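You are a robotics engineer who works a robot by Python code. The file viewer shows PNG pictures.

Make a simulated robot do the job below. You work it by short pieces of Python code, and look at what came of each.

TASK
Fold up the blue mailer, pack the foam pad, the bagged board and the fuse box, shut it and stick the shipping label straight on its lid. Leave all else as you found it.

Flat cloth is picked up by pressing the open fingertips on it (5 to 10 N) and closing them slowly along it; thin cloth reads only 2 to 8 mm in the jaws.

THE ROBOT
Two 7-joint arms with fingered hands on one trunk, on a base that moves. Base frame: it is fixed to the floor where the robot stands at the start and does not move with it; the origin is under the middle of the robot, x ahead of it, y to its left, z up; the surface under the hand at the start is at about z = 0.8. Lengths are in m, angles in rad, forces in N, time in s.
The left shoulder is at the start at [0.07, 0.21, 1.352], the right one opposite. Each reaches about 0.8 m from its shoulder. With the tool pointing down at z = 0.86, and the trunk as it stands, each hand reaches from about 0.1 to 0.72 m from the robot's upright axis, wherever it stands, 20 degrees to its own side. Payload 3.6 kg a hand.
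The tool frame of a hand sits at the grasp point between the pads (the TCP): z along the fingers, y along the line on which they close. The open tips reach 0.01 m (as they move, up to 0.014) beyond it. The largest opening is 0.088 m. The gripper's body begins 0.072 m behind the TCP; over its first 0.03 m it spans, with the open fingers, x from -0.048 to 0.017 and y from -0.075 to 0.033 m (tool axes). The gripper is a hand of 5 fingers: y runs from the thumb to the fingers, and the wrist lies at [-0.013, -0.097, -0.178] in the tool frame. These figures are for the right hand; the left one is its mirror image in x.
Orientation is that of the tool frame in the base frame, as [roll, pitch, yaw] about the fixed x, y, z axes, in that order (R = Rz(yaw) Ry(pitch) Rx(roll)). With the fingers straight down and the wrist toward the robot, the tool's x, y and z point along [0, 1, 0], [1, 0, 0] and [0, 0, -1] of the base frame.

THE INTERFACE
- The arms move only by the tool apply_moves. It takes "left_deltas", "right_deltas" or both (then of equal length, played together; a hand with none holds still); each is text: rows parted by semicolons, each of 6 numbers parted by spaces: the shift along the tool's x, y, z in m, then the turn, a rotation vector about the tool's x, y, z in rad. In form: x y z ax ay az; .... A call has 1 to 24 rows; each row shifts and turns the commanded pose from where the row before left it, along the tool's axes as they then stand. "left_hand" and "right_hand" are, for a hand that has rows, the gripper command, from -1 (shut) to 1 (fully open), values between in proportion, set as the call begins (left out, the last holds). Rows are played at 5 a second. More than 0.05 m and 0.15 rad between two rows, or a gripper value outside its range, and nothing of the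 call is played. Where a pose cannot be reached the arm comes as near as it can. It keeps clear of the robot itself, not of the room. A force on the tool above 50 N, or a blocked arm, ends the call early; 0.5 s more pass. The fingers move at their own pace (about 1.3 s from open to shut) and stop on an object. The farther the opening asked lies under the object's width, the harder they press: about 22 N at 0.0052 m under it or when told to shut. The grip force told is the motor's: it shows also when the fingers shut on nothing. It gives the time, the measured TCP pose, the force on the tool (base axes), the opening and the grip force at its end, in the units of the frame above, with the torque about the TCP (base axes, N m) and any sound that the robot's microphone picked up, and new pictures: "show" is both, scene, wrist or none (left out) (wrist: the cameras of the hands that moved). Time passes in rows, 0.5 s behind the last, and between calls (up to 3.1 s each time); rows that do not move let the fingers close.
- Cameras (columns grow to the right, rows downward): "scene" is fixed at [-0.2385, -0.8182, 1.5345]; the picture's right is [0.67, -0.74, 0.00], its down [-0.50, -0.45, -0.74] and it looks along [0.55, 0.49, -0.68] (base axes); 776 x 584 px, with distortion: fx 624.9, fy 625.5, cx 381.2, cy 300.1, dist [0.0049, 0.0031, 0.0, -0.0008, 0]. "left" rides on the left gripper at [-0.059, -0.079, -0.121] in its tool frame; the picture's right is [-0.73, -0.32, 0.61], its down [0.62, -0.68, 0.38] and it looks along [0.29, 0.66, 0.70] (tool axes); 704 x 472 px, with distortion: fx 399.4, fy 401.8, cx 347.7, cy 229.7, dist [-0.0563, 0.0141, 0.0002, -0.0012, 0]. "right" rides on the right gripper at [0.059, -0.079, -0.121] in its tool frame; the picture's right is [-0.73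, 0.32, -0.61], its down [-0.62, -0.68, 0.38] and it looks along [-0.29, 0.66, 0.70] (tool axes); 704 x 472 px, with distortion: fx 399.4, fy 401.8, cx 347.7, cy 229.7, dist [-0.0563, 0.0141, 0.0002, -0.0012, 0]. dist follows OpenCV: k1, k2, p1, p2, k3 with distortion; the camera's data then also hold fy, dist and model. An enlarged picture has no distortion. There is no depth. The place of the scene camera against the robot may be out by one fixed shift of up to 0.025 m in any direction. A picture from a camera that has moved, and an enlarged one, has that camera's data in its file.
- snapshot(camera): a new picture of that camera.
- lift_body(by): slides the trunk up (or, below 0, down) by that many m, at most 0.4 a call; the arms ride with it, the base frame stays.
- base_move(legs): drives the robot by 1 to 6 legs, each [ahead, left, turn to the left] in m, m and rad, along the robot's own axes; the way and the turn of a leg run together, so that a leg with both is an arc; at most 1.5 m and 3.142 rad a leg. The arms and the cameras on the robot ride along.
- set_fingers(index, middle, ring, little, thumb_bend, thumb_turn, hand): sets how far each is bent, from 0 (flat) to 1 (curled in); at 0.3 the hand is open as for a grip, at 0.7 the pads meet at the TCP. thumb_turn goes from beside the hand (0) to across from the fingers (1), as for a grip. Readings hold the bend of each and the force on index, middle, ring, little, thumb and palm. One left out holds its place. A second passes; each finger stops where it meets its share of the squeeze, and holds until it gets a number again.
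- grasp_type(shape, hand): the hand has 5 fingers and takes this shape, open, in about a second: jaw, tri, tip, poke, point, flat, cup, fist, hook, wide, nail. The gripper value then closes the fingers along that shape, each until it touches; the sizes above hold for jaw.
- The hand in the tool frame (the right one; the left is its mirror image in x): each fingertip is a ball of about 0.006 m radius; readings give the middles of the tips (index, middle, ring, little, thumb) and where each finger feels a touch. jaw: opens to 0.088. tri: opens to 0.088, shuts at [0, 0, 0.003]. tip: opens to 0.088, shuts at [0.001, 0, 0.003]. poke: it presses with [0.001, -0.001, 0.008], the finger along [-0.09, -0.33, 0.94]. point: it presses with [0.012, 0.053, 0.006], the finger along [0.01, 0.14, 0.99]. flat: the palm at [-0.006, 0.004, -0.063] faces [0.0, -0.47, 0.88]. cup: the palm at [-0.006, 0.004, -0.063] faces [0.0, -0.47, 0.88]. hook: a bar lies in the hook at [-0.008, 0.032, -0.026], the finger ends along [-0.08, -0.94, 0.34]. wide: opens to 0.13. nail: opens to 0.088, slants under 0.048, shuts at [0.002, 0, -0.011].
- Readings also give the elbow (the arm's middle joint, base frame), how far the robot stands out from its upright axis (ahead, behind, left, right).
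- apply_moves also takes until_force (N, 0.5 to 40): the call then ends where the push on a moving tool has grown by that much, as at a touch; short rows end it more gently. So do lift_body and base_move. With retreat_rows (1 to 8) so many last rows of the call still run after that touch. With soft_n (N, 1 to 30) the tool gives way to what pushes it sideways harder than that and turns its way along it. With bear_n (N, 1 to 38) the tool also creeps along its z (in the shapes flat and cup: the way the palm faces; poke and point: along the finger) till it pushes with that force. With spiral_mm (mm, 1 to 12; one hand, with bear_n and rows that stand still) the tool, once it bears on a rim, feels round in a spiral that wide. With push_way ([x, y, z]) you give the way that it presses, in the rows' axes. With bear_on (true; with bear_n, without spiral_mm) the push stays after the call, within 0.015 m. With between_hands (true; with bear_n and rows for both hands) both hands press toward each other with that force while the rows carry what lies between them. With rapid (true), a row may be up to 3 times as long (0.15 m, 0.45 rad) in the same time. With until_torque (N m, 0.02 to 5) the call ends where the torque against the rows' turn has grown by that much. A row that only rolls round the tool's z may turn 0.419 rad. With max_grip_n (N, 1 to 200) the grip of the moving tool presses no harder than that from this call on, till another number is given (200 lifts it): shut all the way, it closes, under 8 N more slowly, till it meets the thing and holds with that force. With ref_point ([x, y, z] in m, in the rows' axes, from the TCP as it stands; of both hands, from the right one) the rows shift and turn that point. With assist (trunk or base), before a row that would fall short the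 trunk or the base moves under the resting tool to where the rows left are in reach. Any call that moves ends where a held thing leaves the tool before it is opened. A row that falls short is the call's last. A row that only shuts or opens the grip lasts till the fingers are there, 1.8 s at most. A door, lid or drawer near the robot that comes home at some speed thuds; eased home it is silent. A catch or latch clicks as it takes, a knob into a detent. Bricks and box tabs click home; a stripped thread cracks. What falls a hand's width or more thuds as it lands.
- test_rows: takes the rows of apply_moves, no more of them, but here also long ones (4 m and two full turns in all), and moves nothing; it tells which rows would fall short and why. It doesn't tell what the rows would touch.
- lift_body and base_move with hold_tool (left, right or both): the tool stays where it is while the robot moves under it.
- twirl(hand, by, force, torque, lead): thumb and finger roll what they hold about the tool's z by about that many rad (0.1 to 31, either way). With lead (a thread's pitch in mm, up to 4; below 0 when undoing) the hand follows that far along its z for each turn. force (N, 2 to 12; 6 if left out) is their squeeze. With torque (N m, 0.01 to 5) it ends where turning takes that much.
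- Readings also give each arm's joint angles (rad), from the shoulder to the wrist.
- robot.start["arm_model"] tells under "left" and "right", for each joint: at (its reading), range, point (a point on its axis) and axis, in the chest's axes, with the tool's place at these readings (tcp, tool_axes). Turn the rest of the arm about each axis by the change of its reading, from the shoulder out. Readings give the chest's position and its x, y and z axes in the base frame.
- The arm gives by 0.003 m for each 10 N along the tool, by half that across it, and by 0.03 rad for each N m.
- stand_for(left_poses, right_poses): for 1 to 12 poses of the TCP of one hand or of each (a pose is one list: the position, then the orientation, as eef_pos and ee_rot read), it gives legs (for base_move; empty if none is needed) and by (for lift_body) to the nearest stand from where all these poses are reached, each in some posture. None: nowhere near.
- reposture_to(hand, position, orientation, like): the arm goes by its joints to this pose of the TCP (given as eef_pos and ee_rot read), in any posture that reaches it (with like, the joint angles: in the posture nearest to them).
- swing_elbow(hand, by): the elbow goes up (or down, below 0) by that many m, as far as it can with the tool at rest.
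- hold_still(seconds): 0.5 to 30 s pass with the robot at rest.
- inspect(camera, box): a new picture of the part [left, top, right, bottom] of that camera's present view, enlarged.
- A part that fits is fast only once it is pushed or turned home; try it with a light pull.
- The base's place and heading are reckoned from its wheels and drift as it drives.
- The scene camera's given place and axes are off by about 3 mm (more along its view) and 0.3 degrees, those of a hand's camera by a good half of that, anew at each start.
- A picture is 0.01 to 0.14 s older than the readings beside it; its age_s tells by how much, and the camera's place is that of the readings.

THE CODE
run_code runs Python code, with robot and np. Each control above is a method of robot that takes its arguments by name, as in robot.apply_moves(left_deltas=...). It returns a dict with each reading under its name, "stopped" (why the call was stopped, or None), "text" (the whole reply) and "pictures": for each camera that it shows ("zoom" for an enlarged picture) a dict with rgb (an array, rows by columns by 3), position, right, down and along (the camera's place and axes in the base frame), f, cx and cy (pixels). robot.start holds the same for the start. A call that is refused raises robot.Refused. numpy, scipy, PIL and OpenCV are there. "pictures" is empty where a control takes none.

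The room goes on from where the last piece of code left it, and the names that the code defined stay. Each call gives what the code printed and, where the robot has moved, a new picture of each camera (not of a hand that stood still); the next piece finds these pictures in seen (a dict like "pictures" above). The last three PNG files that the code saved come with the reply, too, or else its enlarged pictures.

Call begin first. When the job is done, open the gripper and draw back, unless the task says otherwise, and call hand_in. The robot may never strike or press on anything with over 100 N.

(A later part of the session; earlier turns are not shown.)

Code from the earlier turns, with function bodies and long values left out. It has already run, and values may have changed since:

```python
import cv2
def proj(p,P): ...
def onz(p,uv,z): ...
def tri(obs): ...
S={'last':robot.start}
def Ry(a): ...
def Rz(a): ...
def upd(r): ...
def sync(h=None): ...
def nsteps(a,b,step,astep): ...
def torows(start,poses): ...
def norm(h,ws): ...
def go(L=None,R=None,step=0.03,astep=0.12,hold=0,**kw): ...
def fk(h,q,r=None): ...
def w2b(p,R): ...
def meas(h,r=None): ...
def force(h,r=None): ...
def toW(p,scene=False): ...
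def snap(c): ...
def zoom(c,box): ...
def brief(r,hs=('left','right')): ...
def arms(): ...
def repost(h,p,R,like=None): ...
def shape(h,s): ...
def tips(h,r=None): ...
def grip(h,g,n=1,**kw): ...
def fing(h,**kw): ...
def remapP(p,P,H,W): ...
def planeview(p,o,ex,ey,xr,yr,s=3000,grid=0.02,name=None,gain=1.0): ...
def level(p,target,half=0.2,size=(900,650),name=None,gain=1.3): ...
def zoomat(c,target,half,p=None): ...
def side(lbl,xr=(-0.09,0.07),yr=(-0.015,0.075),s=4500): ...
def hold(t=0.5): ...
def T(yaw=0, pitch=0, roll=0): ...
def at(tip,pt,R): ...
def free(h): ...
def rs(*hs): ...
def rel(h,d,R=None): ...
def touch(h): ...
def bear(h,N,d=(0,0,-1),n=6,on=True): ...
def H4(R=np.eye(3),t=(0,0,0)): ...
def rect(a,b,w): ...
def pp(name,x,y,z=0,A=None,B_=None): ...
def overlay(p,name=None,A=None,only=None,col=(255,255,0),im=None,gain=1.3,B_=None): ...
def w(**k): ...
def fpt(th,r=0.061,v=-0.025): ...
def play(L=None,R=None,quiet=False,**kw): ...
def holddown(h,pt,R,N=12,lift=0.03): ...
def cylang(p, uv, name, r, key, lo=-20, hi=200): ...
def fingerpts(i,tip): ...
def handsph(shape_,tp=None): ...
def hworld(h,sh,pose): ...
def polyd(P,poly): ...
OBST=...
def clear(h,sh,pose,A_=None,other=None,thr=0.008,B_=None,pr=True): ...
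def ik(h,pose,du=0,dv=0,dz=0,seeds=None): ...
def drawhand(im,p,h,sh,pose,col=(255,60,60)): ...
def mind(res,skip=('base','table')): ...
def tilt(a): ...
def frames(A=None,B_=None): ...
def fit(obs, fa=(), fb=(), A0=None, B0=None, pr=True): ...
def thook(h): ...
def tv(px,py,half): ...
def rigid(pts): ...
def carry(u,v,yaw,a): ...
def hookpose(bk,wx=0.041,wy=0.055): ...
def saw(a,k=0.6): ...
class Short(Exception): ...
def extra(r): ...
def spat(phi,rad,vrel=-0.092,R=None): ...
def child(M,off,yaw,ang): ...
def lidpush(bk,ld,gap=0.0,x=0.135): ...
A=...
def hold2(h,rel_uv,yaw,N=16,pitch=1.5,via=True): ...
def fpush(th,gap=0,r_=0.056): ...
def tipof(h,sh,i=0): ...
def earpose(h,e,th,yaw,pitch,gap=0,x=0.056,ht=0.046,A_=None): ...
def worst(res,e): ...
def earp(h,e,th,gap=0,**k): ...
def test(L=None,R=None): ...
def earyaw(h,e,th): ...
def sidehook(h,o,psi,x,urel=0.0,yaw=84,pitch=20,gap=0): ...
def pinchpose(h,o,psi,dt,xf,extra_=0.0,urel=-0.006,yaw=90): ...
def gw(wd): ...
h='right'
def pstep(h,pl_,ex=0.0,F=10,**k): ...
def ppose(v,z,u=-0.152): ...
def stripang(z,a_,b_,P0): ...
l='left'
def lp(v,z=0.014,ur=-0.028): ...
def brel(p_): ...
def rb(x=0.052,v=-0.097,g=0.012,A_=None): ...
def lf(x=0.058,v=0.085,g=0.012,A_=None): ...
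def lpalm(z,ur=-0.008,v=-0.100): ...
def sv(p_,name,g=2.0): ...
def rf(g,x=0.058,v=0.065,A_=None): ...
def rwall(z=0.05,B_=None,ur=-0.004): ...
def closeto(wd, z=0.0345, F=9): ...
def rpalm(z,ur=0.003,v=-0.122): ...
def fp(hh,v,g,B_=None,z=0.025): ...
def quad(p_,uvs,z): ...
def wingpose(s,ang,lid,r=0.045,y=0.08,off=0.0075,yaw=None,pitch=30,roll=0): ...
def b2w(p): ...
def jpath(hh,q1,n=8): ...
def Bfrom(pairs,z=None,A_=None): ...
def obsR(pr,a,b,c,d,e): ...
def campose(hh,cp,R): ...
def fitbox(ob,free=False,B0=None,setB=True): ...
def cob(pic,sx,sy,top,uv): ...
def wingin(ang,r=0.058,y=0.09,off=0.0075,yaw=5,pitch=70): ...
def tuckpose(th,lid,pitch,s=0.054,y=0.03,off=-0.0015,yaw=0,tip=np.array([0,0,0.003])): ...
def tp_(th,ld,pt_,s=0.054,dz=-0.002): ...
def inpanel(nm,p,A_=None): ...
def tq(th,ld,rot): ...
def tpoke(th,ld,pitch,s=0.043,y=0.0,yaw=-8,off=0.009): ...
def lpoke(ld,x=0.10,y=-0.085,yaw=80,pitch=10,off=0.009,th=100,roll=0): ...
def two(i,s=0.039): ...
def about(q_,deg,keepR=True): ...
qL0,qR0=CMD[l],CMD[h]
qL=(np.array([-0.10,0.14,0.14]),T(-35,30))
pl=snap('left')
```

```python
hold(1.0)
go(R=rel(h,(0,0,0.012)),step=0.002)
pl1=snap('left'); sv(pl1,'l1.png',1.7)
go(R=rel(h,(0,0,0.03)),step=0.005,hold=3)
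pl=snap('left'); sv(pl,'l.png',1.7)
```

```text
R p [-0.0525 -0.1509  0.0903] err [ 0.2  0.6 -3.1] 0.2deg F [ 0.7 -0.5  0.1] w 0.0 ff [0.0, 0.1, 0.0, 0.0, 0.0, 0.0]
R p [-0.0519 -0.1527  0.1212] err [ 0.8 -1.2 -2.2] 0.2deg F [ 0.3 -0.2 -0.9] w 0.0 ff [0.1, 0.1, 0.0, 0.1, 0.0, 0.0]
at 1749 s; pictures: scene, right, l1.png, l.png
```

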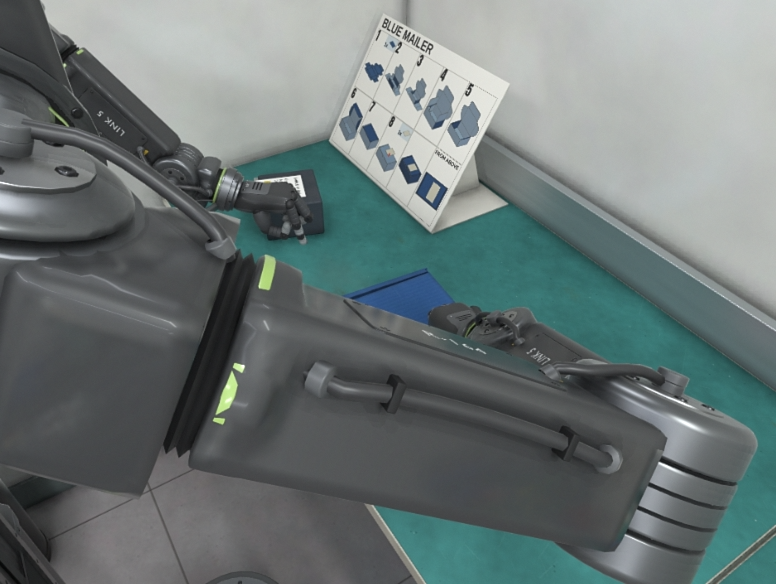

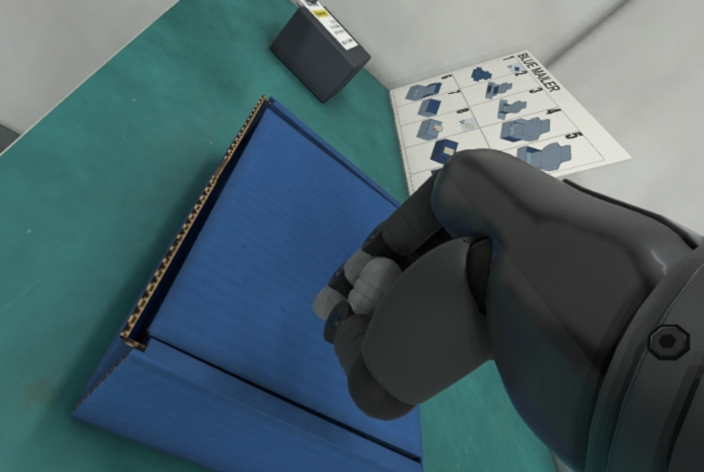

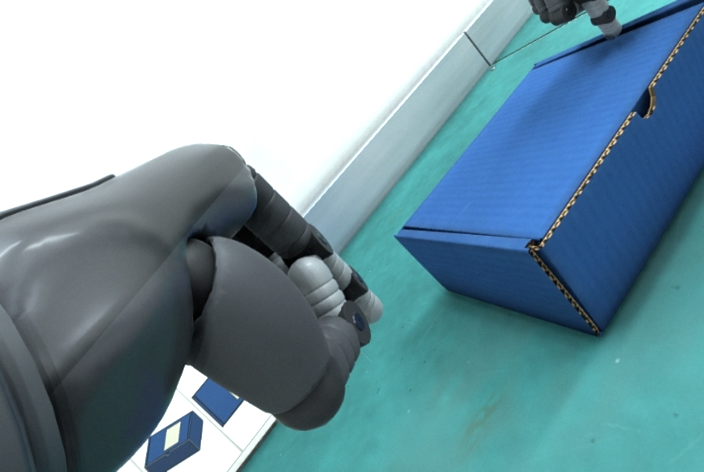

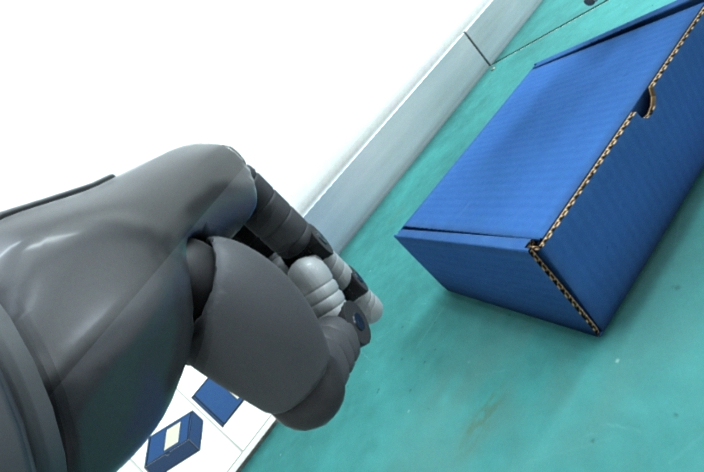

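```python
A.update(lid=91,tuck=88,wL=91,wR=91)
go(R=[(np.array([-0.08,-0.26,0.17]),T(55,25)),(np.array([-0.16,-0.36,0.17]),T(25,30))],step=0.03)
sync(); arms()
zs=zoom('scene',[365,125,475,235]); sv(zs,'a.png',1.2)
zp=zoom('scene',[225,150,345,250]); sv(zp,'b.png',1.2)
zb=zoom('scene',[310,250,530,450]); sv(zb,'c.png',1.4)
```

```text
R p [-0.16   -0.3623  0.1673] err [ 0.  -2.3 -2.7] 0.2deg F [ 0.6  0.2 -0.3] w 0.0 ff [0.0, 0.0, 0.0, 0.0, 0.1, 0.0]
left q [0.499, 1.281, -1.499, 1.717, -1.981, -0.466, 3.007] elbowW [-0.386   0.3476  0.4801]
right q [0.367, 1.283, -1.539, 2.119, -1.201, -0.724, 2.131] elbowW [-0.3983 -0.6468  0.4715]
chestW [-0.5083 -0.1484  0.5786] base [-0.2271, -0.3861, -0.265]
at 1752 s; pictures: scene, right, a.png, b.png, c.png
```

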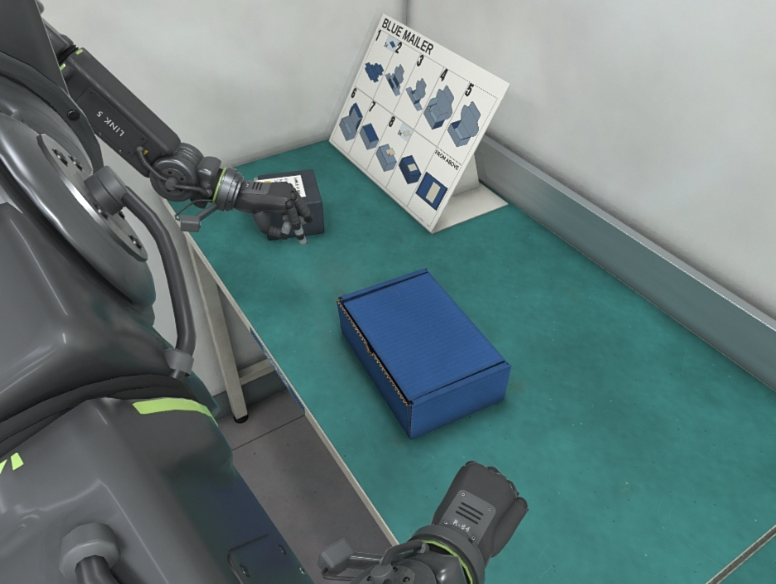

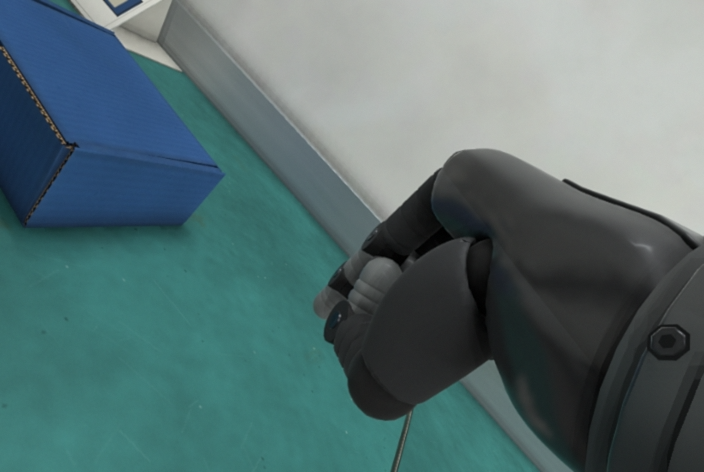

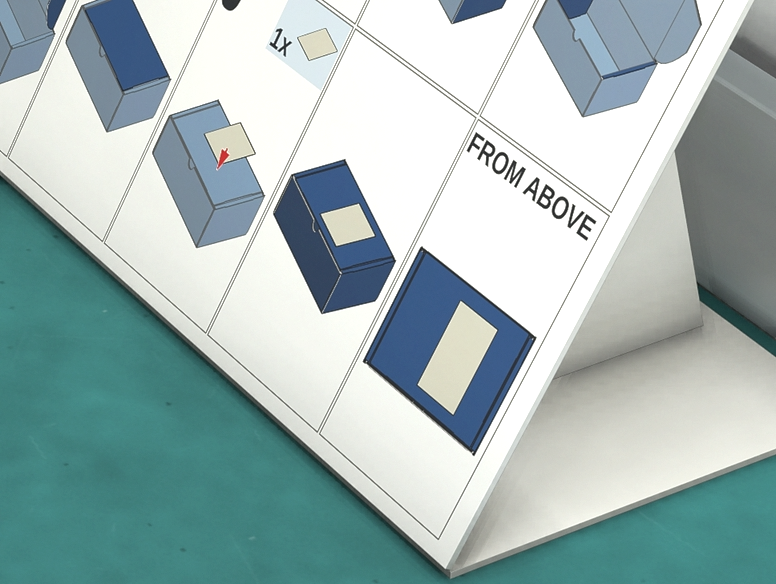

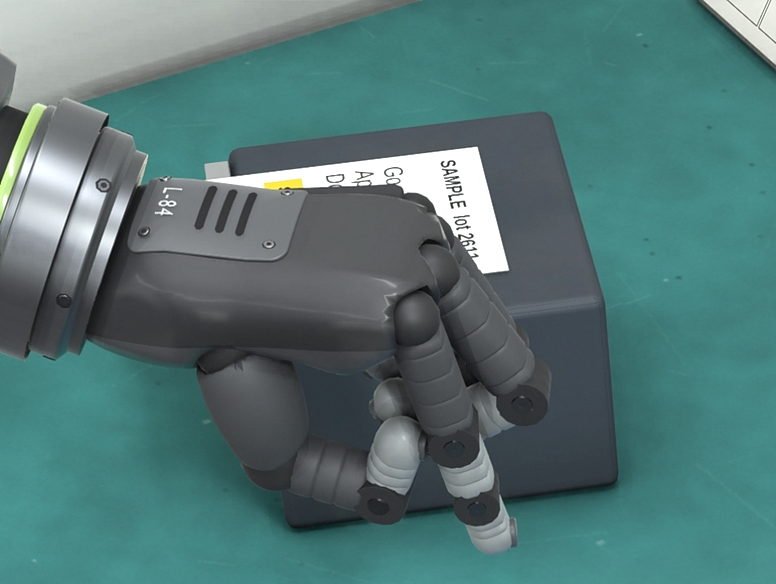

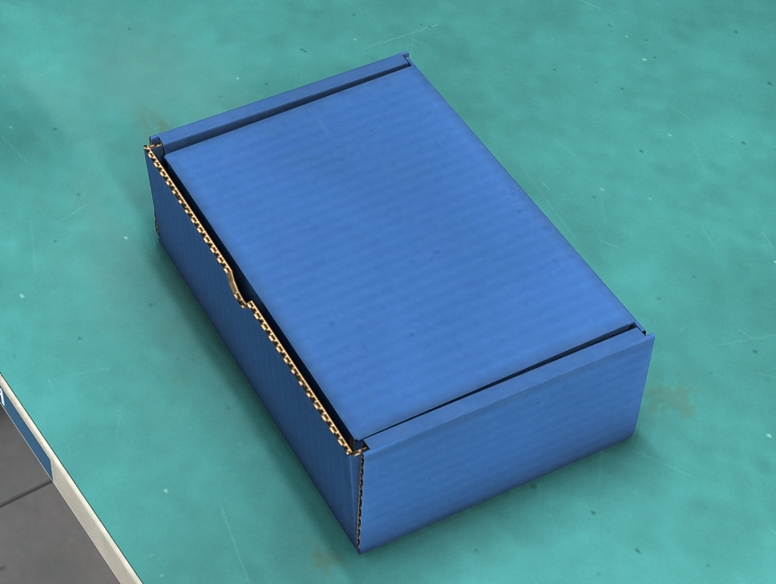

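```python
Hm=cv2.getPerspectiveTransform(np.float32([(422,247),(536,338),(474,454),(364,361)]),np.float32([(0.0778,0.1148),(0.0778,-0.1148),(-0.0778,-0.1148),(-0.0778,0.1148)]))
Lq=cv2.perspectiveTransform(np.float32([[(462,301),(497,329),(453,415),(418,385)]]),Hm)[0]; print(Lq, Lq.mean(0))
qL=(np.array([-0.12,0.30,0.17]),T(5,35)); print(ik(l,qL))
test(L=[(np.array([-0.12,0.2,0.17]),T(-15,33)),qL])
```

```text
[[ 0.057   0.0161]
 [ 0.0571 -0.0543]
 [-0.0577 -0.0562]
 [-0.0571  0.0166]] [-0.0002 -0.0194]
(np.float64(0.0), array([-0.19,  1.43, -0.9 ,  1.8 , -1.23, -0.85,  2.63]), array([-0.44,  0.36,  0.51]))
  TEST: every row is in reach | left fingertips at the last pose, as now bent (base frame): [[0.268, -0.061, 0.968], [0.244, -0.047, 1.0], [0.24, -0.032, 1.004], [0.238, -0.022, 1.008], [0.245, -0.06, 0.997]]
at 1752 s; pictures: scene
```

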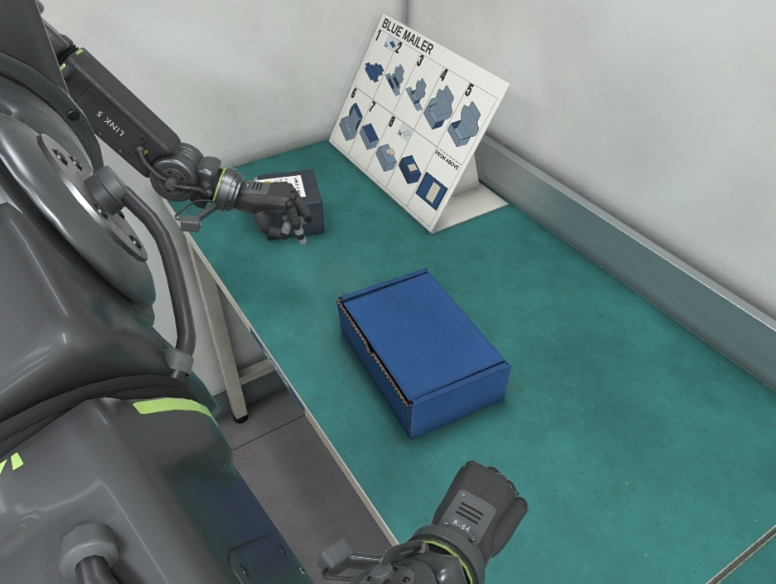

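```python
LE=np.array([-0.0935,0.4145,0.0715]); LY=-19.5
ld_=Rz(LY)@np.array([1,0,0])
for pt_ in (60,70):
  for du,dv,dz in ((-0.15,0.22,-0.12),(-0.18,0.25,-0.16),(-0.12,0.18,-0.16),(-0.15,0.28,-0.12)):
    for sd in ([0.2,0.5,-0.3,1.4,0.3,0.5,-0.3],):
        q_=(LE+0.01*ld_,T(LY,pt_)); e_,qq,el=ik(l,q_,du,dv,dz,seeds=[sd]); print(pt_,du,dv,dz,round(e_,3),qq,el)
clear(l,'half',(LE+0.01*ld_,T(LY,70)),thr=0.02); print(OBST['printer'],OBST['label'],OBST['table'])
```

```text
60 -0.15 0.22 -0.12 0.0 [ 0.18  0.71 -0.47  1.11  0.28  0.67  0.48] [-0.52  0.47  0.22]
60 -0.18 0.25 -0.16 0.0 [ 0.24  0.71 -0.48  1.24  0.32  0.5   0.44] [-0.54  0.5   0.19]
60 -0.12 0.18 -0.16 0.0 [ 0.02  0.86 -0.35  1.3   0.32  0.63  0.53] [-0.53  0.47  0.21]
60 -0.15 0.28 -0.12 0.0 [ 0.14  0.63 -0.46  1.25  0.35  0.54  0.32] [-0.53  0.52  0.21]
70 -0.15 0.22 -0.12 0.0 [ 0.24  0.59 -0.43  0.88  0.22  0.94  0.47] [-0.5   0.44  0.21]
70 -0.18 0.25 -0.16 0.0 [ 0.26  0.61 -0.44  1.06  0.28  0.76  0.42] [-0.53  0.48  0.17]
70 -0.12 0.18 -0.16 0.0 [ 0.07  0.74 -0.32  1.13  0.28  0.87  0.51] [-0.52  0.45  0.19]
70 -0.15 0.28 -0.12 0.0 [ 0.19  0.54 -0.45  1.05  0.29  0.82  0.33] [-0.52  0.49  0.2 ]
left half | printer/thumb3:-6 label/thumb2:2 label/thumb3:5 printer/thumb2:10 label/thumb1:12 label/index3:13 label/middle3:13 printer/index3:14 printer/middle3:14 label/ring3:14 printer/ring3:15 label/little3:18
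([-0.09, 0.31, 0], [0.07, 0.49, 0.075]) ([-0.112, 0.368, 0.06], [0.03, 0.46, 0.076]) ([-0.204, -1.5, -0.04], [0.6, 0.64, 0])
at 1752 s; pictures: none, as the robot has not moved
```

```python
q_=(np.array([-0.10,0.14,0.22]),T(-15,55))
e_,qq,el=ik(l,q_,seeds=[[0.0,0.3,-0.3,1.8,0.3,0.2,-0.3]]); print(e_,qq,el)
jpath(l,qq)
q2=(np.array([-0.13,-0.36,0.27]),T(10,45))
e2,qq2,el2=ik(h,q2,seeds=[[0.0,0.3,-0.3,1.8,0.3,-0.2,0.3]]); print(e2,qq2,el2)
jpath(h,qq2)
```

```text
0.0 [-0.58  0.82 -0.15  1.91  0.87  0.47 -0.24] [-0.53  0.28  0.38]
0.0 tcp [-0.1    0.144  0.14 ] wrist [-0.235  0.254  0.246] elbow [-0.385  0.35   0.477]
0.14 tcp [-0.096  0.134  0.118] wrist [-0.231  0.224  0.24 ] elbow [-0.39   0.342  0.455]
0.29 tcp [-0.109  0.111  0.101] wrist [-0.232  0.2    0.236] elbow [-0.401  0.334  0.434]
0.43 tcp [-0.127  0.079  0.099] wrist [-0.236  0.183  0.235] elbow [-0.419  0.324  0.414]
0.57 tcp [-0.135  0.05   0.118] wrist [-0.243  0.175  0.235] elbow [-0.441  0.315  0.399]
0.71 tcp [-0.127  0.042  0.153] wrist [-0.254  0.177  0.237] elbow [-0.469  0.305  0.388]
0.86 tcp [-0.11   0.071  0.192] wrist [-0.269  0.187  0.24 ] elbow [-0.5    0.295  0.383]
1.0 tcp [-0.099  0.142  0.222] wrist [-0.29   0.206  0.244] elbow [-0.534  0.285  0.384]
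0.0 [-0.71  0.41  0.01  2.35 -0.27 -0.2   0.58] [-0.6  -0.48  0.35]
0.0 tcp [-0.161 -0.361  0.168] wrist [-0.312 -0.446  0.273] elbow [-0.397 -0.642  0.473]
0.14 tcp [-0.153 -0.305  0.176] wrist [-0.301 -0.401  0.277] elbow [-0.401 -0.626  0.436]
0.29 tcp [-0.147 -0.262  0.193] wrist [-0.293 -0.367  0.287] elbow [-0.415 -0.607  0.402]
0.43 tcp [-0.138 -0.238  0.215] wrist [-0.287 -0.346  0.3  ] elbow [-0.44  -0.585  0.373]
0.57 tcp [-0.128 -0.235  0.237] wrist [-0.284 -0.342  0.311] elbow [-0.474 -0.561  0.351]
0.71 tcp [-0.119 -0.257  0.254] wrist [-0.286 -0.352  0.32 ] elbow [-0.513 -0.535  0.339]
0.86 tcp [-0.117 -0.301  0.265] wrist [-0.296 -0.375  0.324] elbow [-0.556 -0.508  0.338]
1.0 tcp [-0.129 -0.363  0.27 ] wrist [-0.318 -0.408  0.327] elbow [-0.601 -0.48   0.347]
at 1752 s; pictures: none, as the robot has not moved
```

```python
go(L=(np.array([-0.10,0.17,0.23]),T(-33,35)),step=0.03)
q_=(np.array([-0.09,0.15,0.26]),T(-15,55))
e_,qq,el=ik(l,q_,seeds=[[-0.2,0.4,-0.3,1.9,0.3,0.2,-0.1]]); print(e_,qq,el)
jpath(l,qq,6)
```

```text
L p [-0.1002  0.168   0.2286] err [-0.2 -2.  -1.4] 0.3deg F [-0.2 -0.6  0.6] w 0.0001 ff [0.0, 0.1, 0.0, 0.0, 0.0, 0.0]
0.0 [-0.61  0.69  0.05  1.98  0.45  0.29  0.15] [-0.55  0.26  0.38]
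0.0 tcp [-0.104  0.169  0.229] wrist [-0.25   0.278  0.319] elbow [-0.399  0.366  0.556]
0.2 tcp [-0.069  0.115  0.205] wrist [-0.211  0.214  0.312] elbow [-0.364  0.353  0.519]
0.4 tcp [-0.07  0.04  0.19] wrist [-0.196  0.152  0.303] elbow [-0.361  0.333  0.463]
0.6 tcp [-0.08  -0.011  0.205] wrist [-0.199  0.123  0.298] elbow [-0.396  0.309  0.409]
0.8 tcp [-0.076  0.015  0.237] wrist [-0.222  0.145  0.29 ] elbow [-0.465  0.284  0.375]
1.0 tcp [-0.091  0.148  0.26 ] wrist [-0.282  0.213  0.282] elbow [-0.555  0.259  0.378]
at 1753 s; pictures: scene, left
```

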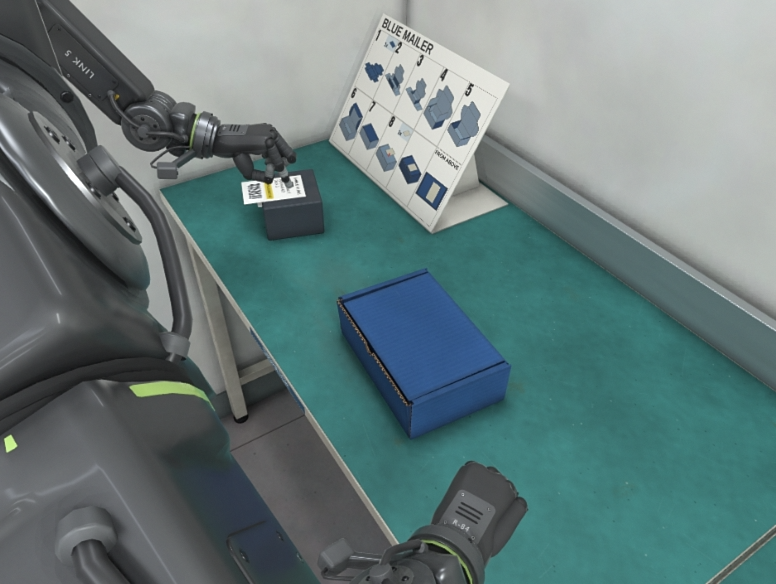

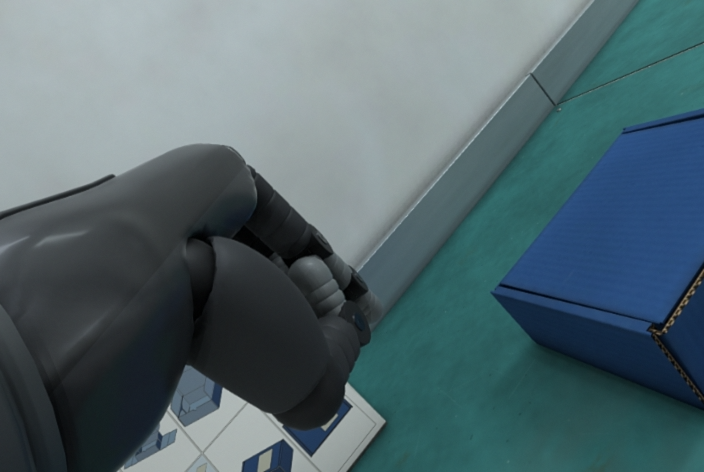

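```python
e_,qq,el=ik(l,q_,seeds=[[-0.1,0.3,-0.4,1.9,0.6,0.2,-0.3]]); print(e_,qq,el)
repost(l,q_[0],q_[1],like=[float(x_) for x_ in qq])
repost(h,q2[0],q2[1],like=[float(x_) for x_ in qq2])
arms()
r=robot.base_move(legs=[[-0.16,0.19,0]]); upd(r); extra(r); sync()
r=robot.lift_body(by=-0.12); upd(r); extra(r); sync()
arms(); print(meas(l)[0],meas(h)[0])
```

```text
0.0 [-0.61  0.86 -0.07  1.98  0.95  0.4  -0.26] [-0.53  0.29  0.41]
L p [-0.0894  0.1496  0.2603] err [ 0.6 -0.4  0.3] 0.2deg F [-0.1  0.5  0.1] w 0.0001 ff [0.1, 0.1, 0.0, 0.0, 0.0, 0.0]
R p [-0.1291 -0.3599  0.2693] err [ 0.9  0.1 -0.7] 0.1deg F [ 0.2  0.6 -0.9] w 0.0 ff [0.0, 0.0, 0.0, 0.0, 0.0, 0.0]
left q [-0.62, 0.841, -0.047, 1.984, 0.909, 0.389, -0.23] elbowW [-0.5364  0.2909  0.404 ]
right q [-0.707, 0.384, -0.002, 2.327, -0.248, -0.175, 0.543] elbowW [-0.6037 -0.4751  0.3554]
chestW [-0.5101 -0.1494  0.5874] base [-0.2271, -0.3861, -0.265]
left q [-0.621, 0.841, -0.045, 1.986, 0.909, 0.391, -0.23] elbowW [-0.6964  0.477   0.2858]
right q [-0.709, 0.386, -0.002, 2.328, -0.255, -0.175, 0.552] elbowW [-0.7646 -0.2839  0.2356]
chestW [-0.6704  0.0397  0.4678] base [-0.3313, -0.1614, -0.269]
[-0.2501  0.3391  0.1409] [-0.2879 -0.1706  0.1511]
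at 1765 s; pictures: scene, right, left
```

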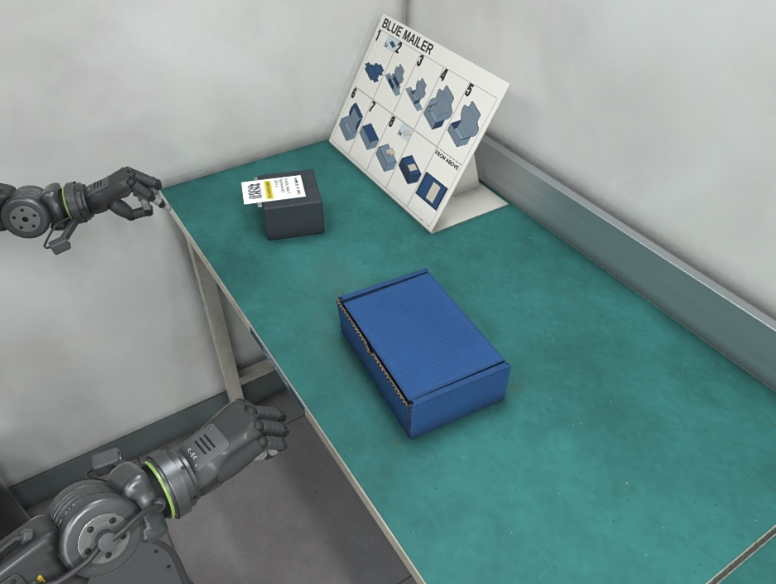

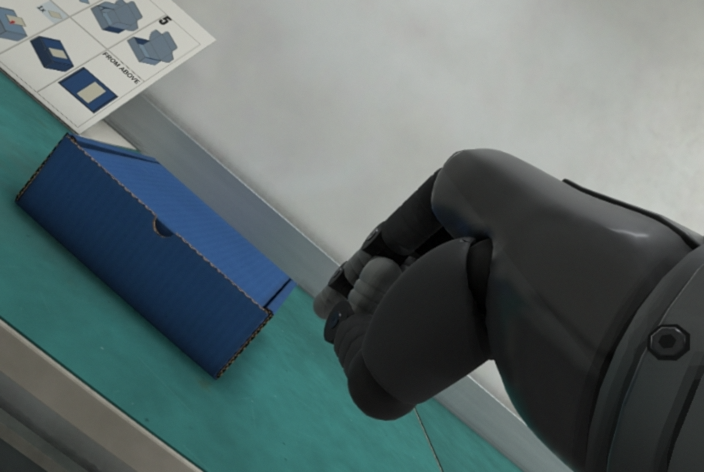

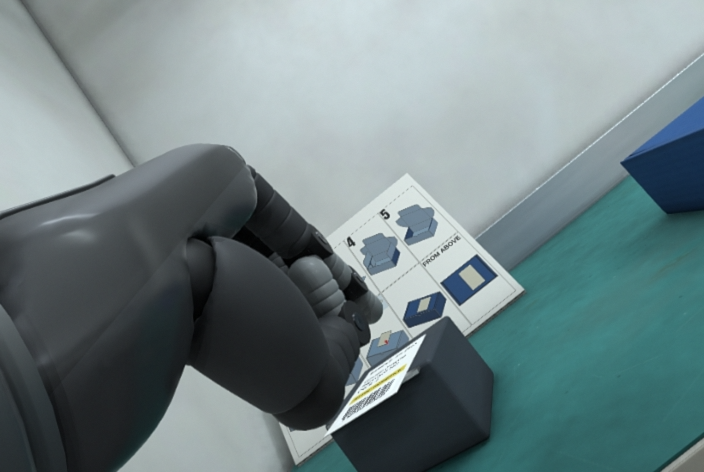

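```python
z1=zoom('left',[300,300,510,472]); sv(z1,'a.png',1.2)
qL=(np.array([-0.14,0.47,0.17]),T(0,25)); print(ik(l,qL))
qR=(np.array([-0.21,0.14,0.13]),T(55,50)); print(ik(h,qR))
test(L=[(np.array([-0.2,0.4,0.16]),T(-8,40)),qL],R=[(np.array([-0.25,-0.02,0.14]),T(35,48)),qR])
```

```text
(np.float64(0.0), array([ 1.69,  1.42, -2.29,  1.8 ,  2.83,  0.37, -1.18]), array([-0.53,  0.55,  0.46]))
(np.float64(0.0), array([ 0.34,  0.39, -1.01,  1.7 ,  0.22, -0.05,  0.28]), array([-0.49, -0.26,  0.2 ]))
  TEST: every row is in reach | left fingertips at the last pose, as now bent (base frame): [[0.295, 0.108, 0.967], [0.278, 0.122, 1.003], [0.276, 0.137, 1.008], [0.276, 0.148, 1.013], [0.277, 0.11, 1.0]] | right fingertips at the last pose, as now bent (base frame): [[0.138, -0.186, 0.928], [0.117, -0.216, 0.953], [0.12, -0.23, 0.954], [0.123, -0.241, 0.957], [0.113, -0.202, 0.95]]
at 1765 s; pictures: scene, a.png
```

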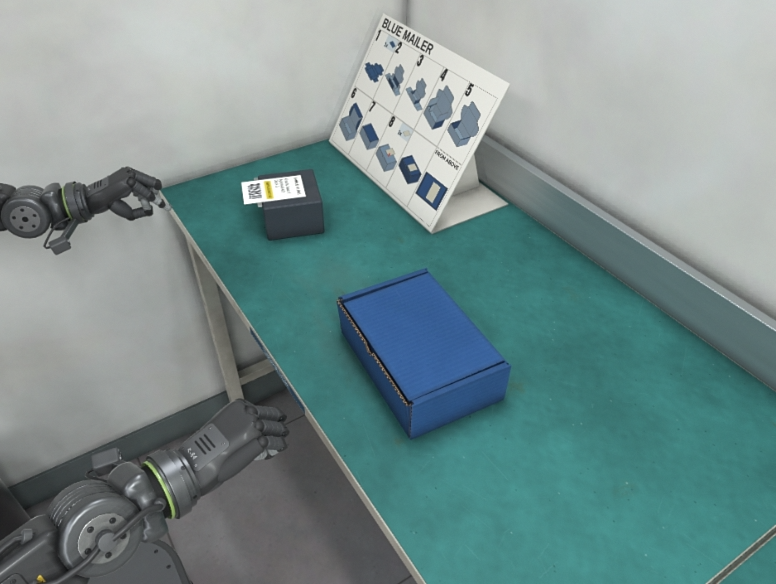

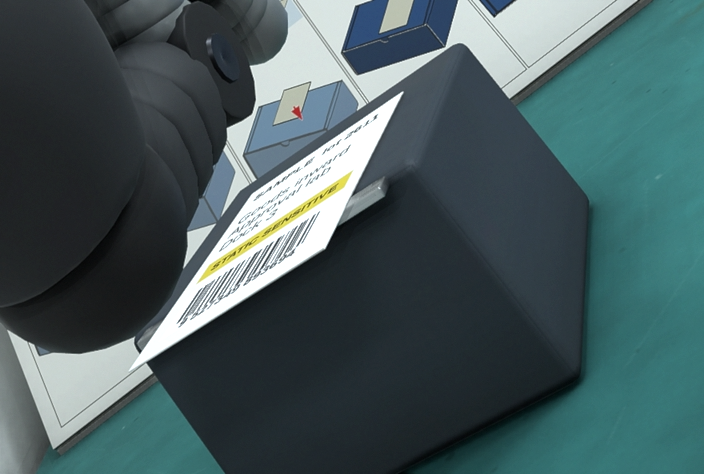

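```python
def elb(hh='left'): return b2w(S['last'][hh+'_elbow'])
go(R=[(np.array([-0.25,-0.02,0.14]),T(35,48)),qR],step=0.03)
for q_ in [(np.array([-0.2,0.38,0.16]),T(-8,45)),(np.array([-0.15,0.42,0.17]),T(-3,35)),(np.array([-0.11,0.46,0.17]),T(0,30))]:
    go(L=q_,step=0.02); print(elb())
    if elb()[1]>0.53: break
pl=snap('left'); pr=snap('right')
```

```text
R p [-0.2104  0.1413  0.1284] err [-0.4  1.3 -1.6] 0.1deg F [-1.   0.3  0.3] w 0.0 ff [0.0, 0.0, 0.0, 0.1, 0.0, 0.1]
L p [-0.1984  0.3806  0.159 ] err [ 1.6  0.6 -1. ] 0.2deg F [-0.2  0.4  0.5] w 0.0001 ff [0.0, 0.0, 0.0, 0.1, 0.0, 0.1]
[-0.6857  0.4243  0.2278]
L p [-0.1489  0.421   0.1679] err [ 1.1  1.  -2.1] 0.1deg F [ 0.   0.2 -0.4] w 0.0001 ff [0.0, 0.0, 0.0, 0.1, 0.1, 0.1]
[-0.6166  0.4089  0.2046]
L p [-0.1097  0.4603  0.1698] err [ 0.3  0.3 -0.2] 0.2deg F [-0.   0.5  0.3] w 0.0001 ff [0.1, 0.0, 0.1, 0.1, 0.0, 0.0]
[-0.5664  0.4214  0.2164]
at 1772 s; pictures: scene, right, left
```

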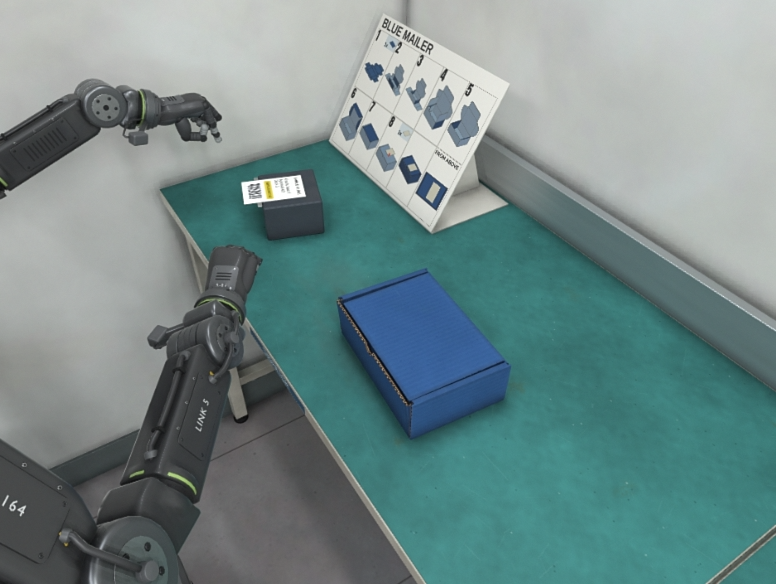

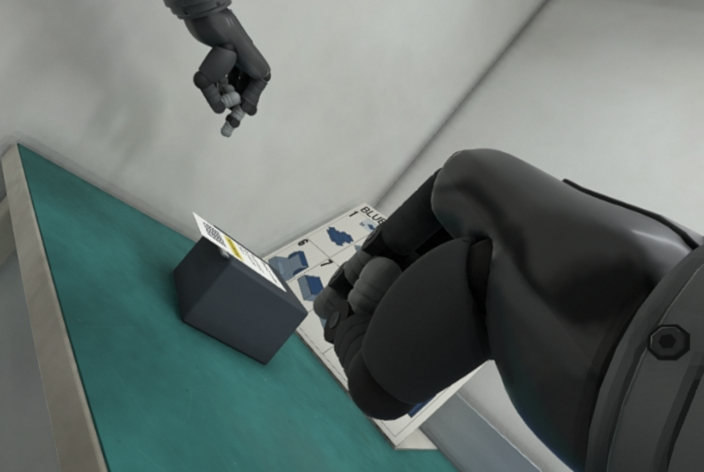

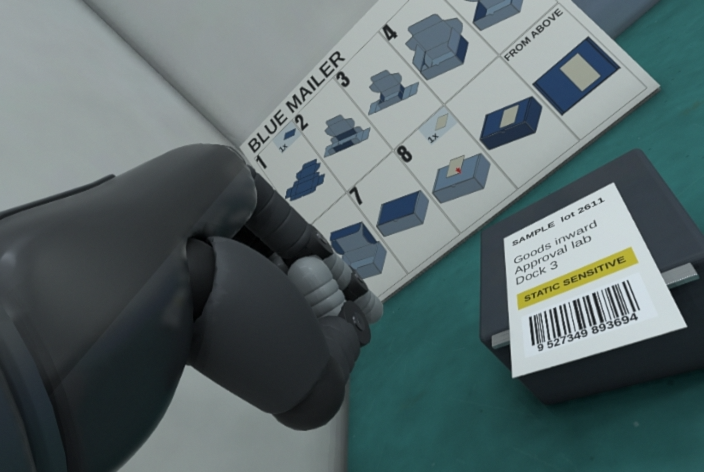

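```python
z2=zoom('left',[460,160,704,400]); sv(z2,'a.png',1.2)
z3=zoom('right',[170,195,310,310]); sv(z3,'b.png',1.2)
z4=zoom('left',[520,20,640,130]); sv(z4,'c.png',1.2)
```

```text
at 1772 s; pictures: a.png, b.png, c.png
```

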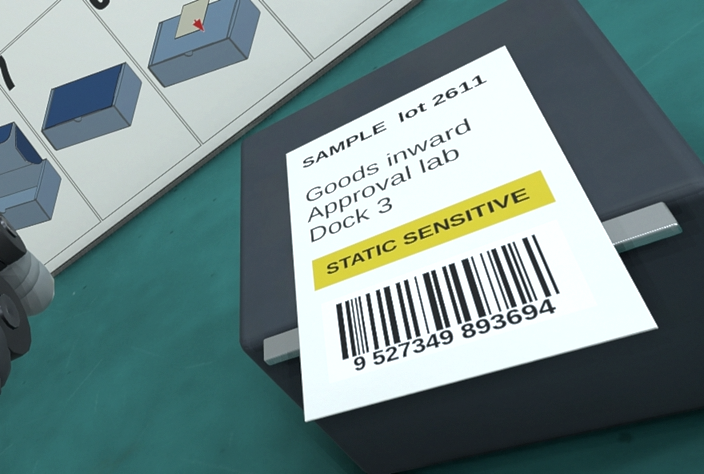

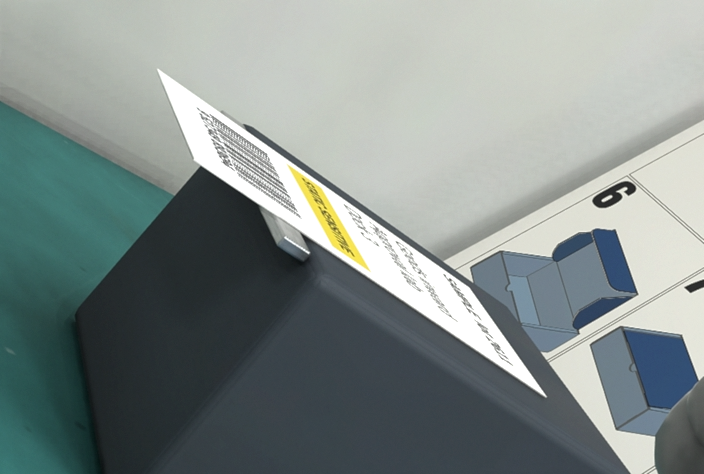

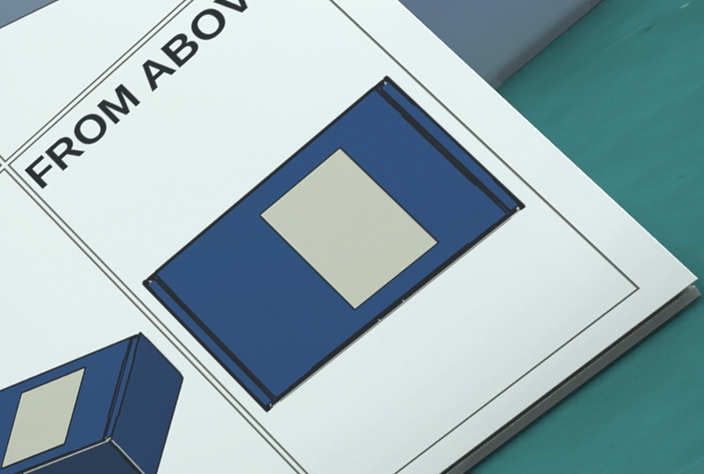

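```python
Hm=cv2.getPerspectiveTransform(np.float32([(142,284),(387,76),(525,207),(269,411)]),np.float32([(0.0785,0.1155),(0.0785,-0.1155),(-0.0785,-0.1155),(-0.0785,0.1155)]))
Lq=cv2.perspectiveTransform(np.float32([[(260,215),(340,148),(439,242),(356,310)]]),Hm)[0]; print(Lq, Lq.mean(0))
LC={'nearL':[(z1,(131,369)),(z2,(305,421)),(z3,(157,68))],'nearR':[(z1,(327,249)),(z2,(658,328)),(z3,(195,160))],'farR':[(z1,(403,92)),(z2,(506,45)),(z3,(546,397))],
    'barR':[(z1,(386,188)),(z2,(682,231)),(z3,(302,259))]}
for k_,o_ in LC.items(): print(k_,tri(o_), tri(o_[:2]))
for uv in [(305,421),(658,328),(506,45),(286,153),(266,362),(680,228),(264,340),(662,203)]: print(uv,onz(z2,uv,0.072)[0])
```

```text
[[ 0.0579  0.0173]
 [ 0.0576 -0.0569]
 [-0.0566 -0.0575]
 [-0.0575  0.0178]] [ 0.0003 -0.0198]
nearL (array([-0.0837,  0.4445,  0.0744]), array([0.0007, 0.0017, 0.0021])) (array([-0.0865,  0.4442,  0.0748]), array([0., 0.]))
nearR (array([-0.1092,  0.3718,  0.0742]), array([0.0015, 0.0015, 0.0022])) (array([-0.1116,  0.3721,  0.0744]), array([0.0006, 0.0006]))
farR (array([-0.0018,  0.3344,  0.0746]), array([0.0016, 0.0011, 0.001 ])) (array([-0.0041,  0.3349,  0.075 ]), array([0.0011, 0.0011]))
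barR (array([-0.0863,  0.3512,  0.0707]), array([0.0021, 0.0037, 0.0041])) (array([-0.0931,  0.3525,  0.0728]), array([0., 0.]))
(305, 421) [-0.0838  0.445   0.072 ]
(658, 328) [-0.1094  0.3711  0.072 ]
(506, 45) [0.0014 0.3324 0.072 ]
(286, 153) [0.0273 0.4065 0.072 ]
(266, 362) [-0.0585  0.4478  0.072 ]
(680, 228) [-0.0915  0.352   0.072 ]
(264, 340) [-0.0504  0.4455  0.072 ]
(662, 203) [-0.0834  0.3494  0.072 ]
at 1772 s; pictures: none, as the robot has not moved
```

```python
LE=np.array([-0.099,0.408,0.0746]); LY=-19.1; ld_=Rz(LY)@np.array([1,0,0])
OB0=dict(OBST); OBST['printer']=([-0.062,0.31,0],[0.07,0.49,0.072]); OBST.pop('label')
def lgrip(back=0,pitch=74,up=0): 
    R=T(LY,pitch); return at(np.array([0.001,0,0.003]),LE+(0.011-back)*ld_+[0,0,up],R)
for pt_ in (68,72,75,78):
    print(pt_,ik(l,lgrip(0,pt_)),end=' '); clear(l,'half',lgrip(0,pt_),thr=0.03)
test(L=[(np.array([-0.17,0.44,0.15]),T(-12,50)),lgrip(0.06,74,0.02),lgrip(0.04),lgrip(0)])
```

```text
68 (np.float64(0.0), array([ 0.27,  0.61, -0.43,  0.81,  0.19,  0.96,  0.53]), array([-0.51,  0.42,  0.22])) left half | printer/middle3:25 printer/ring3:25 printer/index3:27
72 (np.float64(0.0), array([ 0.33,  0.55, -0.41,  0.67,  0.16,  1.09,  0.54]), array([-0.49,  0.41,  0.22])) left half | table/flange:22 printer/ring3:26 printer/middle3:26 printer/index3:28 printer/thumb3:29
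75 (np.float64(0.0), array([ 0.38,  0.5 , -0.38,  0.53,  0.12,  1.21,  0.54]), array([-0.47,  0.39,  0.22])) left half | table/flange:14 table/wrist:25 printer/ring3:27 printer/middle3:27 printer/thumb3:27 printer/index3:30
78 (np.float64(0.004), array([ 0.5 ,  0.43, -0.3 ,  0.27,  0.01,  1.38,  0.56]), array([-0.44,  0.37,  0.23])) left half | table/flange:6 table/wrist:19 table/cam:26 printer/thumb3:26 printer/ring3:27 printer/middle3:28
  TEST: every row is in reach | left fingertips at the last pose, as now bent (base frame): [[0.324, 0.032, 0.874], [0.296, 0.062, 0.882], [0.298, 0.078, 0.881], [0.298, 0.09, 0.882], [0.293, 0.05, 0.882]]
at 1772 s; pictures: scene
```

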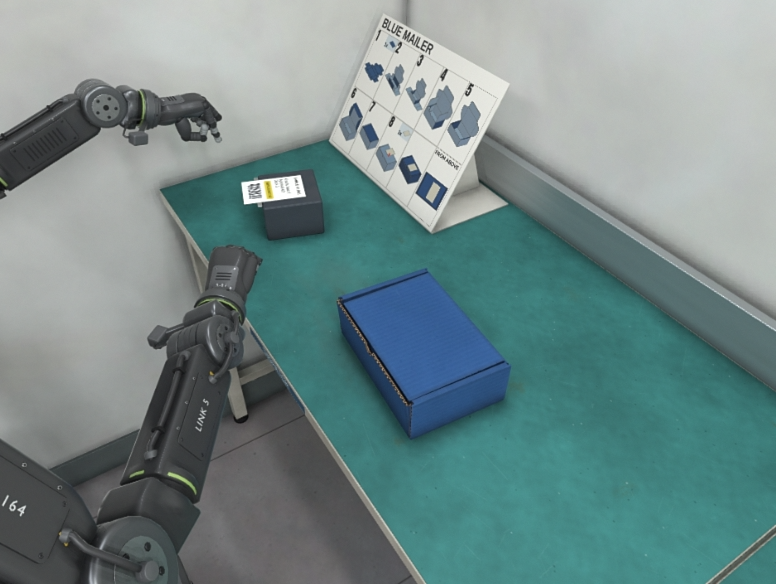

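```python
go(L=(np.array([-0.18,0.435,0.19]),T(-14,52)),R=(np.array([-0.20,0.15,0.17]),T(55,52)),step=0.025); print(elb())
r=robot.lift_body(by=-0.06); upd(r); extra(r); sync()
shape(l,'tri'); grip(l,gw(0.03),2,max_grip_n=200)
print(S['last']['left_fingertips'])
go(L=lgrip(0.06,73,0.015),step=0.015); print(elb())
go(L=lgrip(0.032,73),step=0.008,hold=2); print(elb()); arms()
pl=snap('left'); z3=zoom('right',[100,130,330,330]); sv(z3,'b.png',1.2)
```

```text
L p [-0.1786  0.4359  0.1891] err [ 1.4  0.9 -0.9] 0.2deg F [0.6 0.5 0. ] w 0.0001 ff [0.1, 0.0, 0.1, 0.1, 0.0, 0.0]
R p [-0.2008  0.1495  0.1699] err [-0.8 -0.5 -0.1] 0.1deg F [ 0.5 -0.3 -0.2] w 0.0 ff [0.0, 0.0, 0.0, 0.0, 0.1, 0.1]
[-0.6524  0.4166  0.2132]
L p [-0.1797  0.4353  0.1286] err [ 0.1  0.1 -0.5] 0.1deg F [ 0.  -0.1 -0.5] w 0.0314 ff [0.0, 0.0, 0.0, 0.0, 0.0, 0.1]
[[-0.0064, 0.0212, 0.0033], [0.0067, 0.0217, 0.0028], [0.0209, -0.0063, -0.0472], [0.0309, -0.0073, -0.0521], [-0.0001, -0.0211, 0.003]]
L p [-0.1478  0.4233  0.0898] err [ 0.5 -0.7 -0.7] 0.3deg F [ 0.  -0.1 -0.6] w 0.0307 ff [0.0, 0.1, 0.1, 0.0, 0.0, 0.1]
[-0.5664  0.3342  0.1156]
L p [-0.1198  0.4152  0.0762] err [2.1 0.3 0.7] 0.3deg F [ 0.1 -0.2  0.7] w 0.0307 ff [0.0, 0.0, 0.0, 0.0, 0.0, 0.0]
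[-0.5392  0.3325  0.117 ]
left q [0.127, 0.218, 0.534, 1.162, 2.225, -1.051, -2.025] elbowW [-0.5392  0.3325  0.117 ]
right q [0.393, 0.389, -1.014, 1.777, 0.002, -0.113, 0.532] elbowW [-0.4725 -0.2622  0.1434]
chestW [-0.6679  0.0426  0.4096] base [-0.3313, -0.1614, -0.269]
at 1781 s; pictures: scene, right, left, b.png
```

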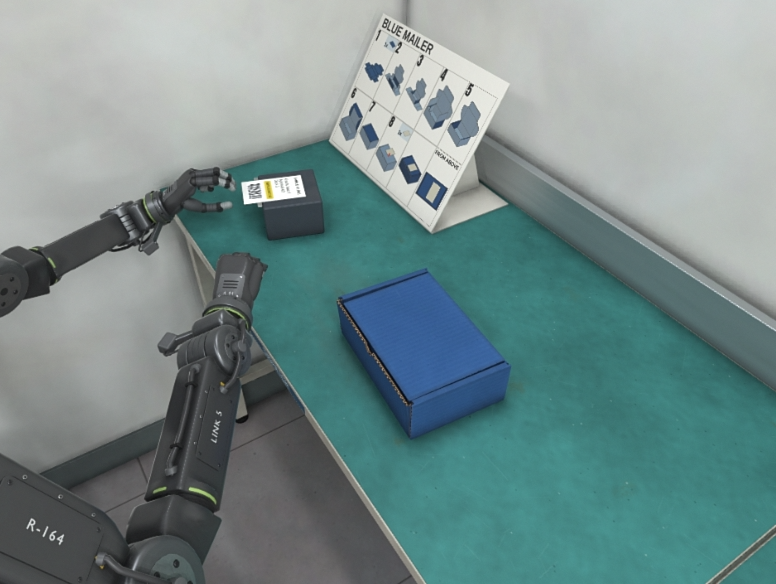

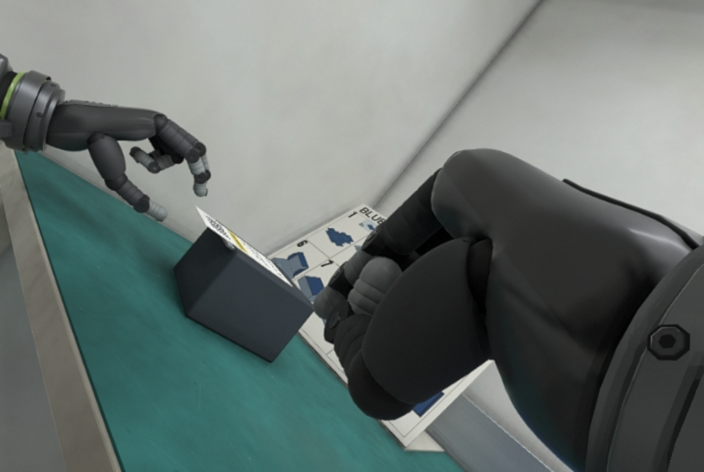

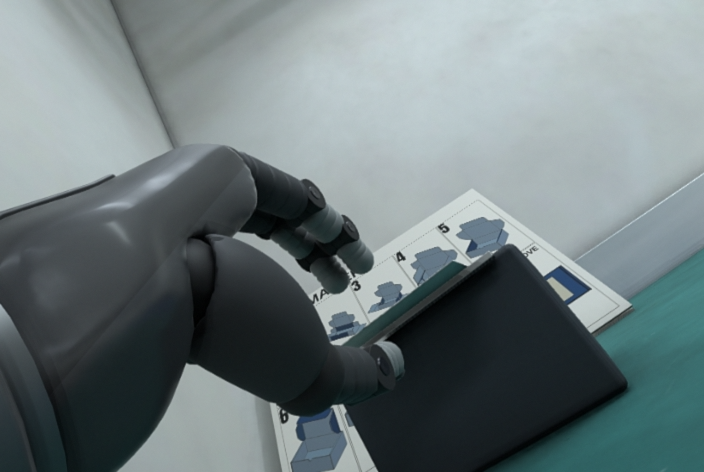

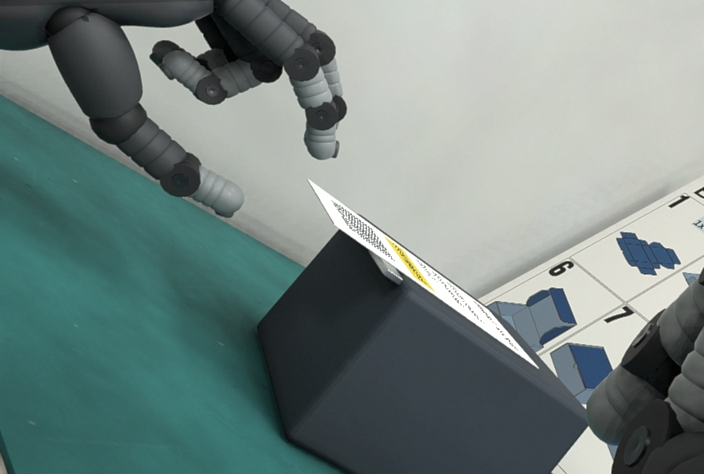

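```python
print(proj(pl,np.array([-0.1116,0.3721,0.0744])), 'seen (456,261)')
print(proj(z3,np.array([-0.1116,0.3721,0.0744])),proj(z3,np.array([-0.0865,0.4442,0.0748])),'seen (339,228),(308,179)')
print([proj(z3,t_) for t_ in tips(l)[[0,4]]],'seen (321,144),(227,199)')
go(L=lgrip(0.002,73),step=0.004,until_force=2,hold=0)
pl=snap('left'); z3=zoom('right',[140,150,330,310]); sv(z3,'b.png',1.2)
print(meas(l)[0]-LE, (meas(l)[0]-LE)@ld_)
```

```text
[[454.6906 259.7187]] seen (456,261)
[[322.802  218.2405]] [[296.7847 172.0651]] seen (339,228),(308,179)
[array([[319.5779, 139.1982]]), array([[223.9568, 193.4187]])] seen (321,144),(227,199)
L p [-0.0905  0.4057  0.0751] err [ 3.   0.6 -0.4] 0.3deg F [-0.2  0.7 -0.5] w 0.0307 ff [0.0, 0.0, 0.0, 0.0, 0.1, 0.0]
[ 0.0085 -0.0023  0.0005] 0.00879339752845778
at 1784 s; pictures: scene, left, b.png
```

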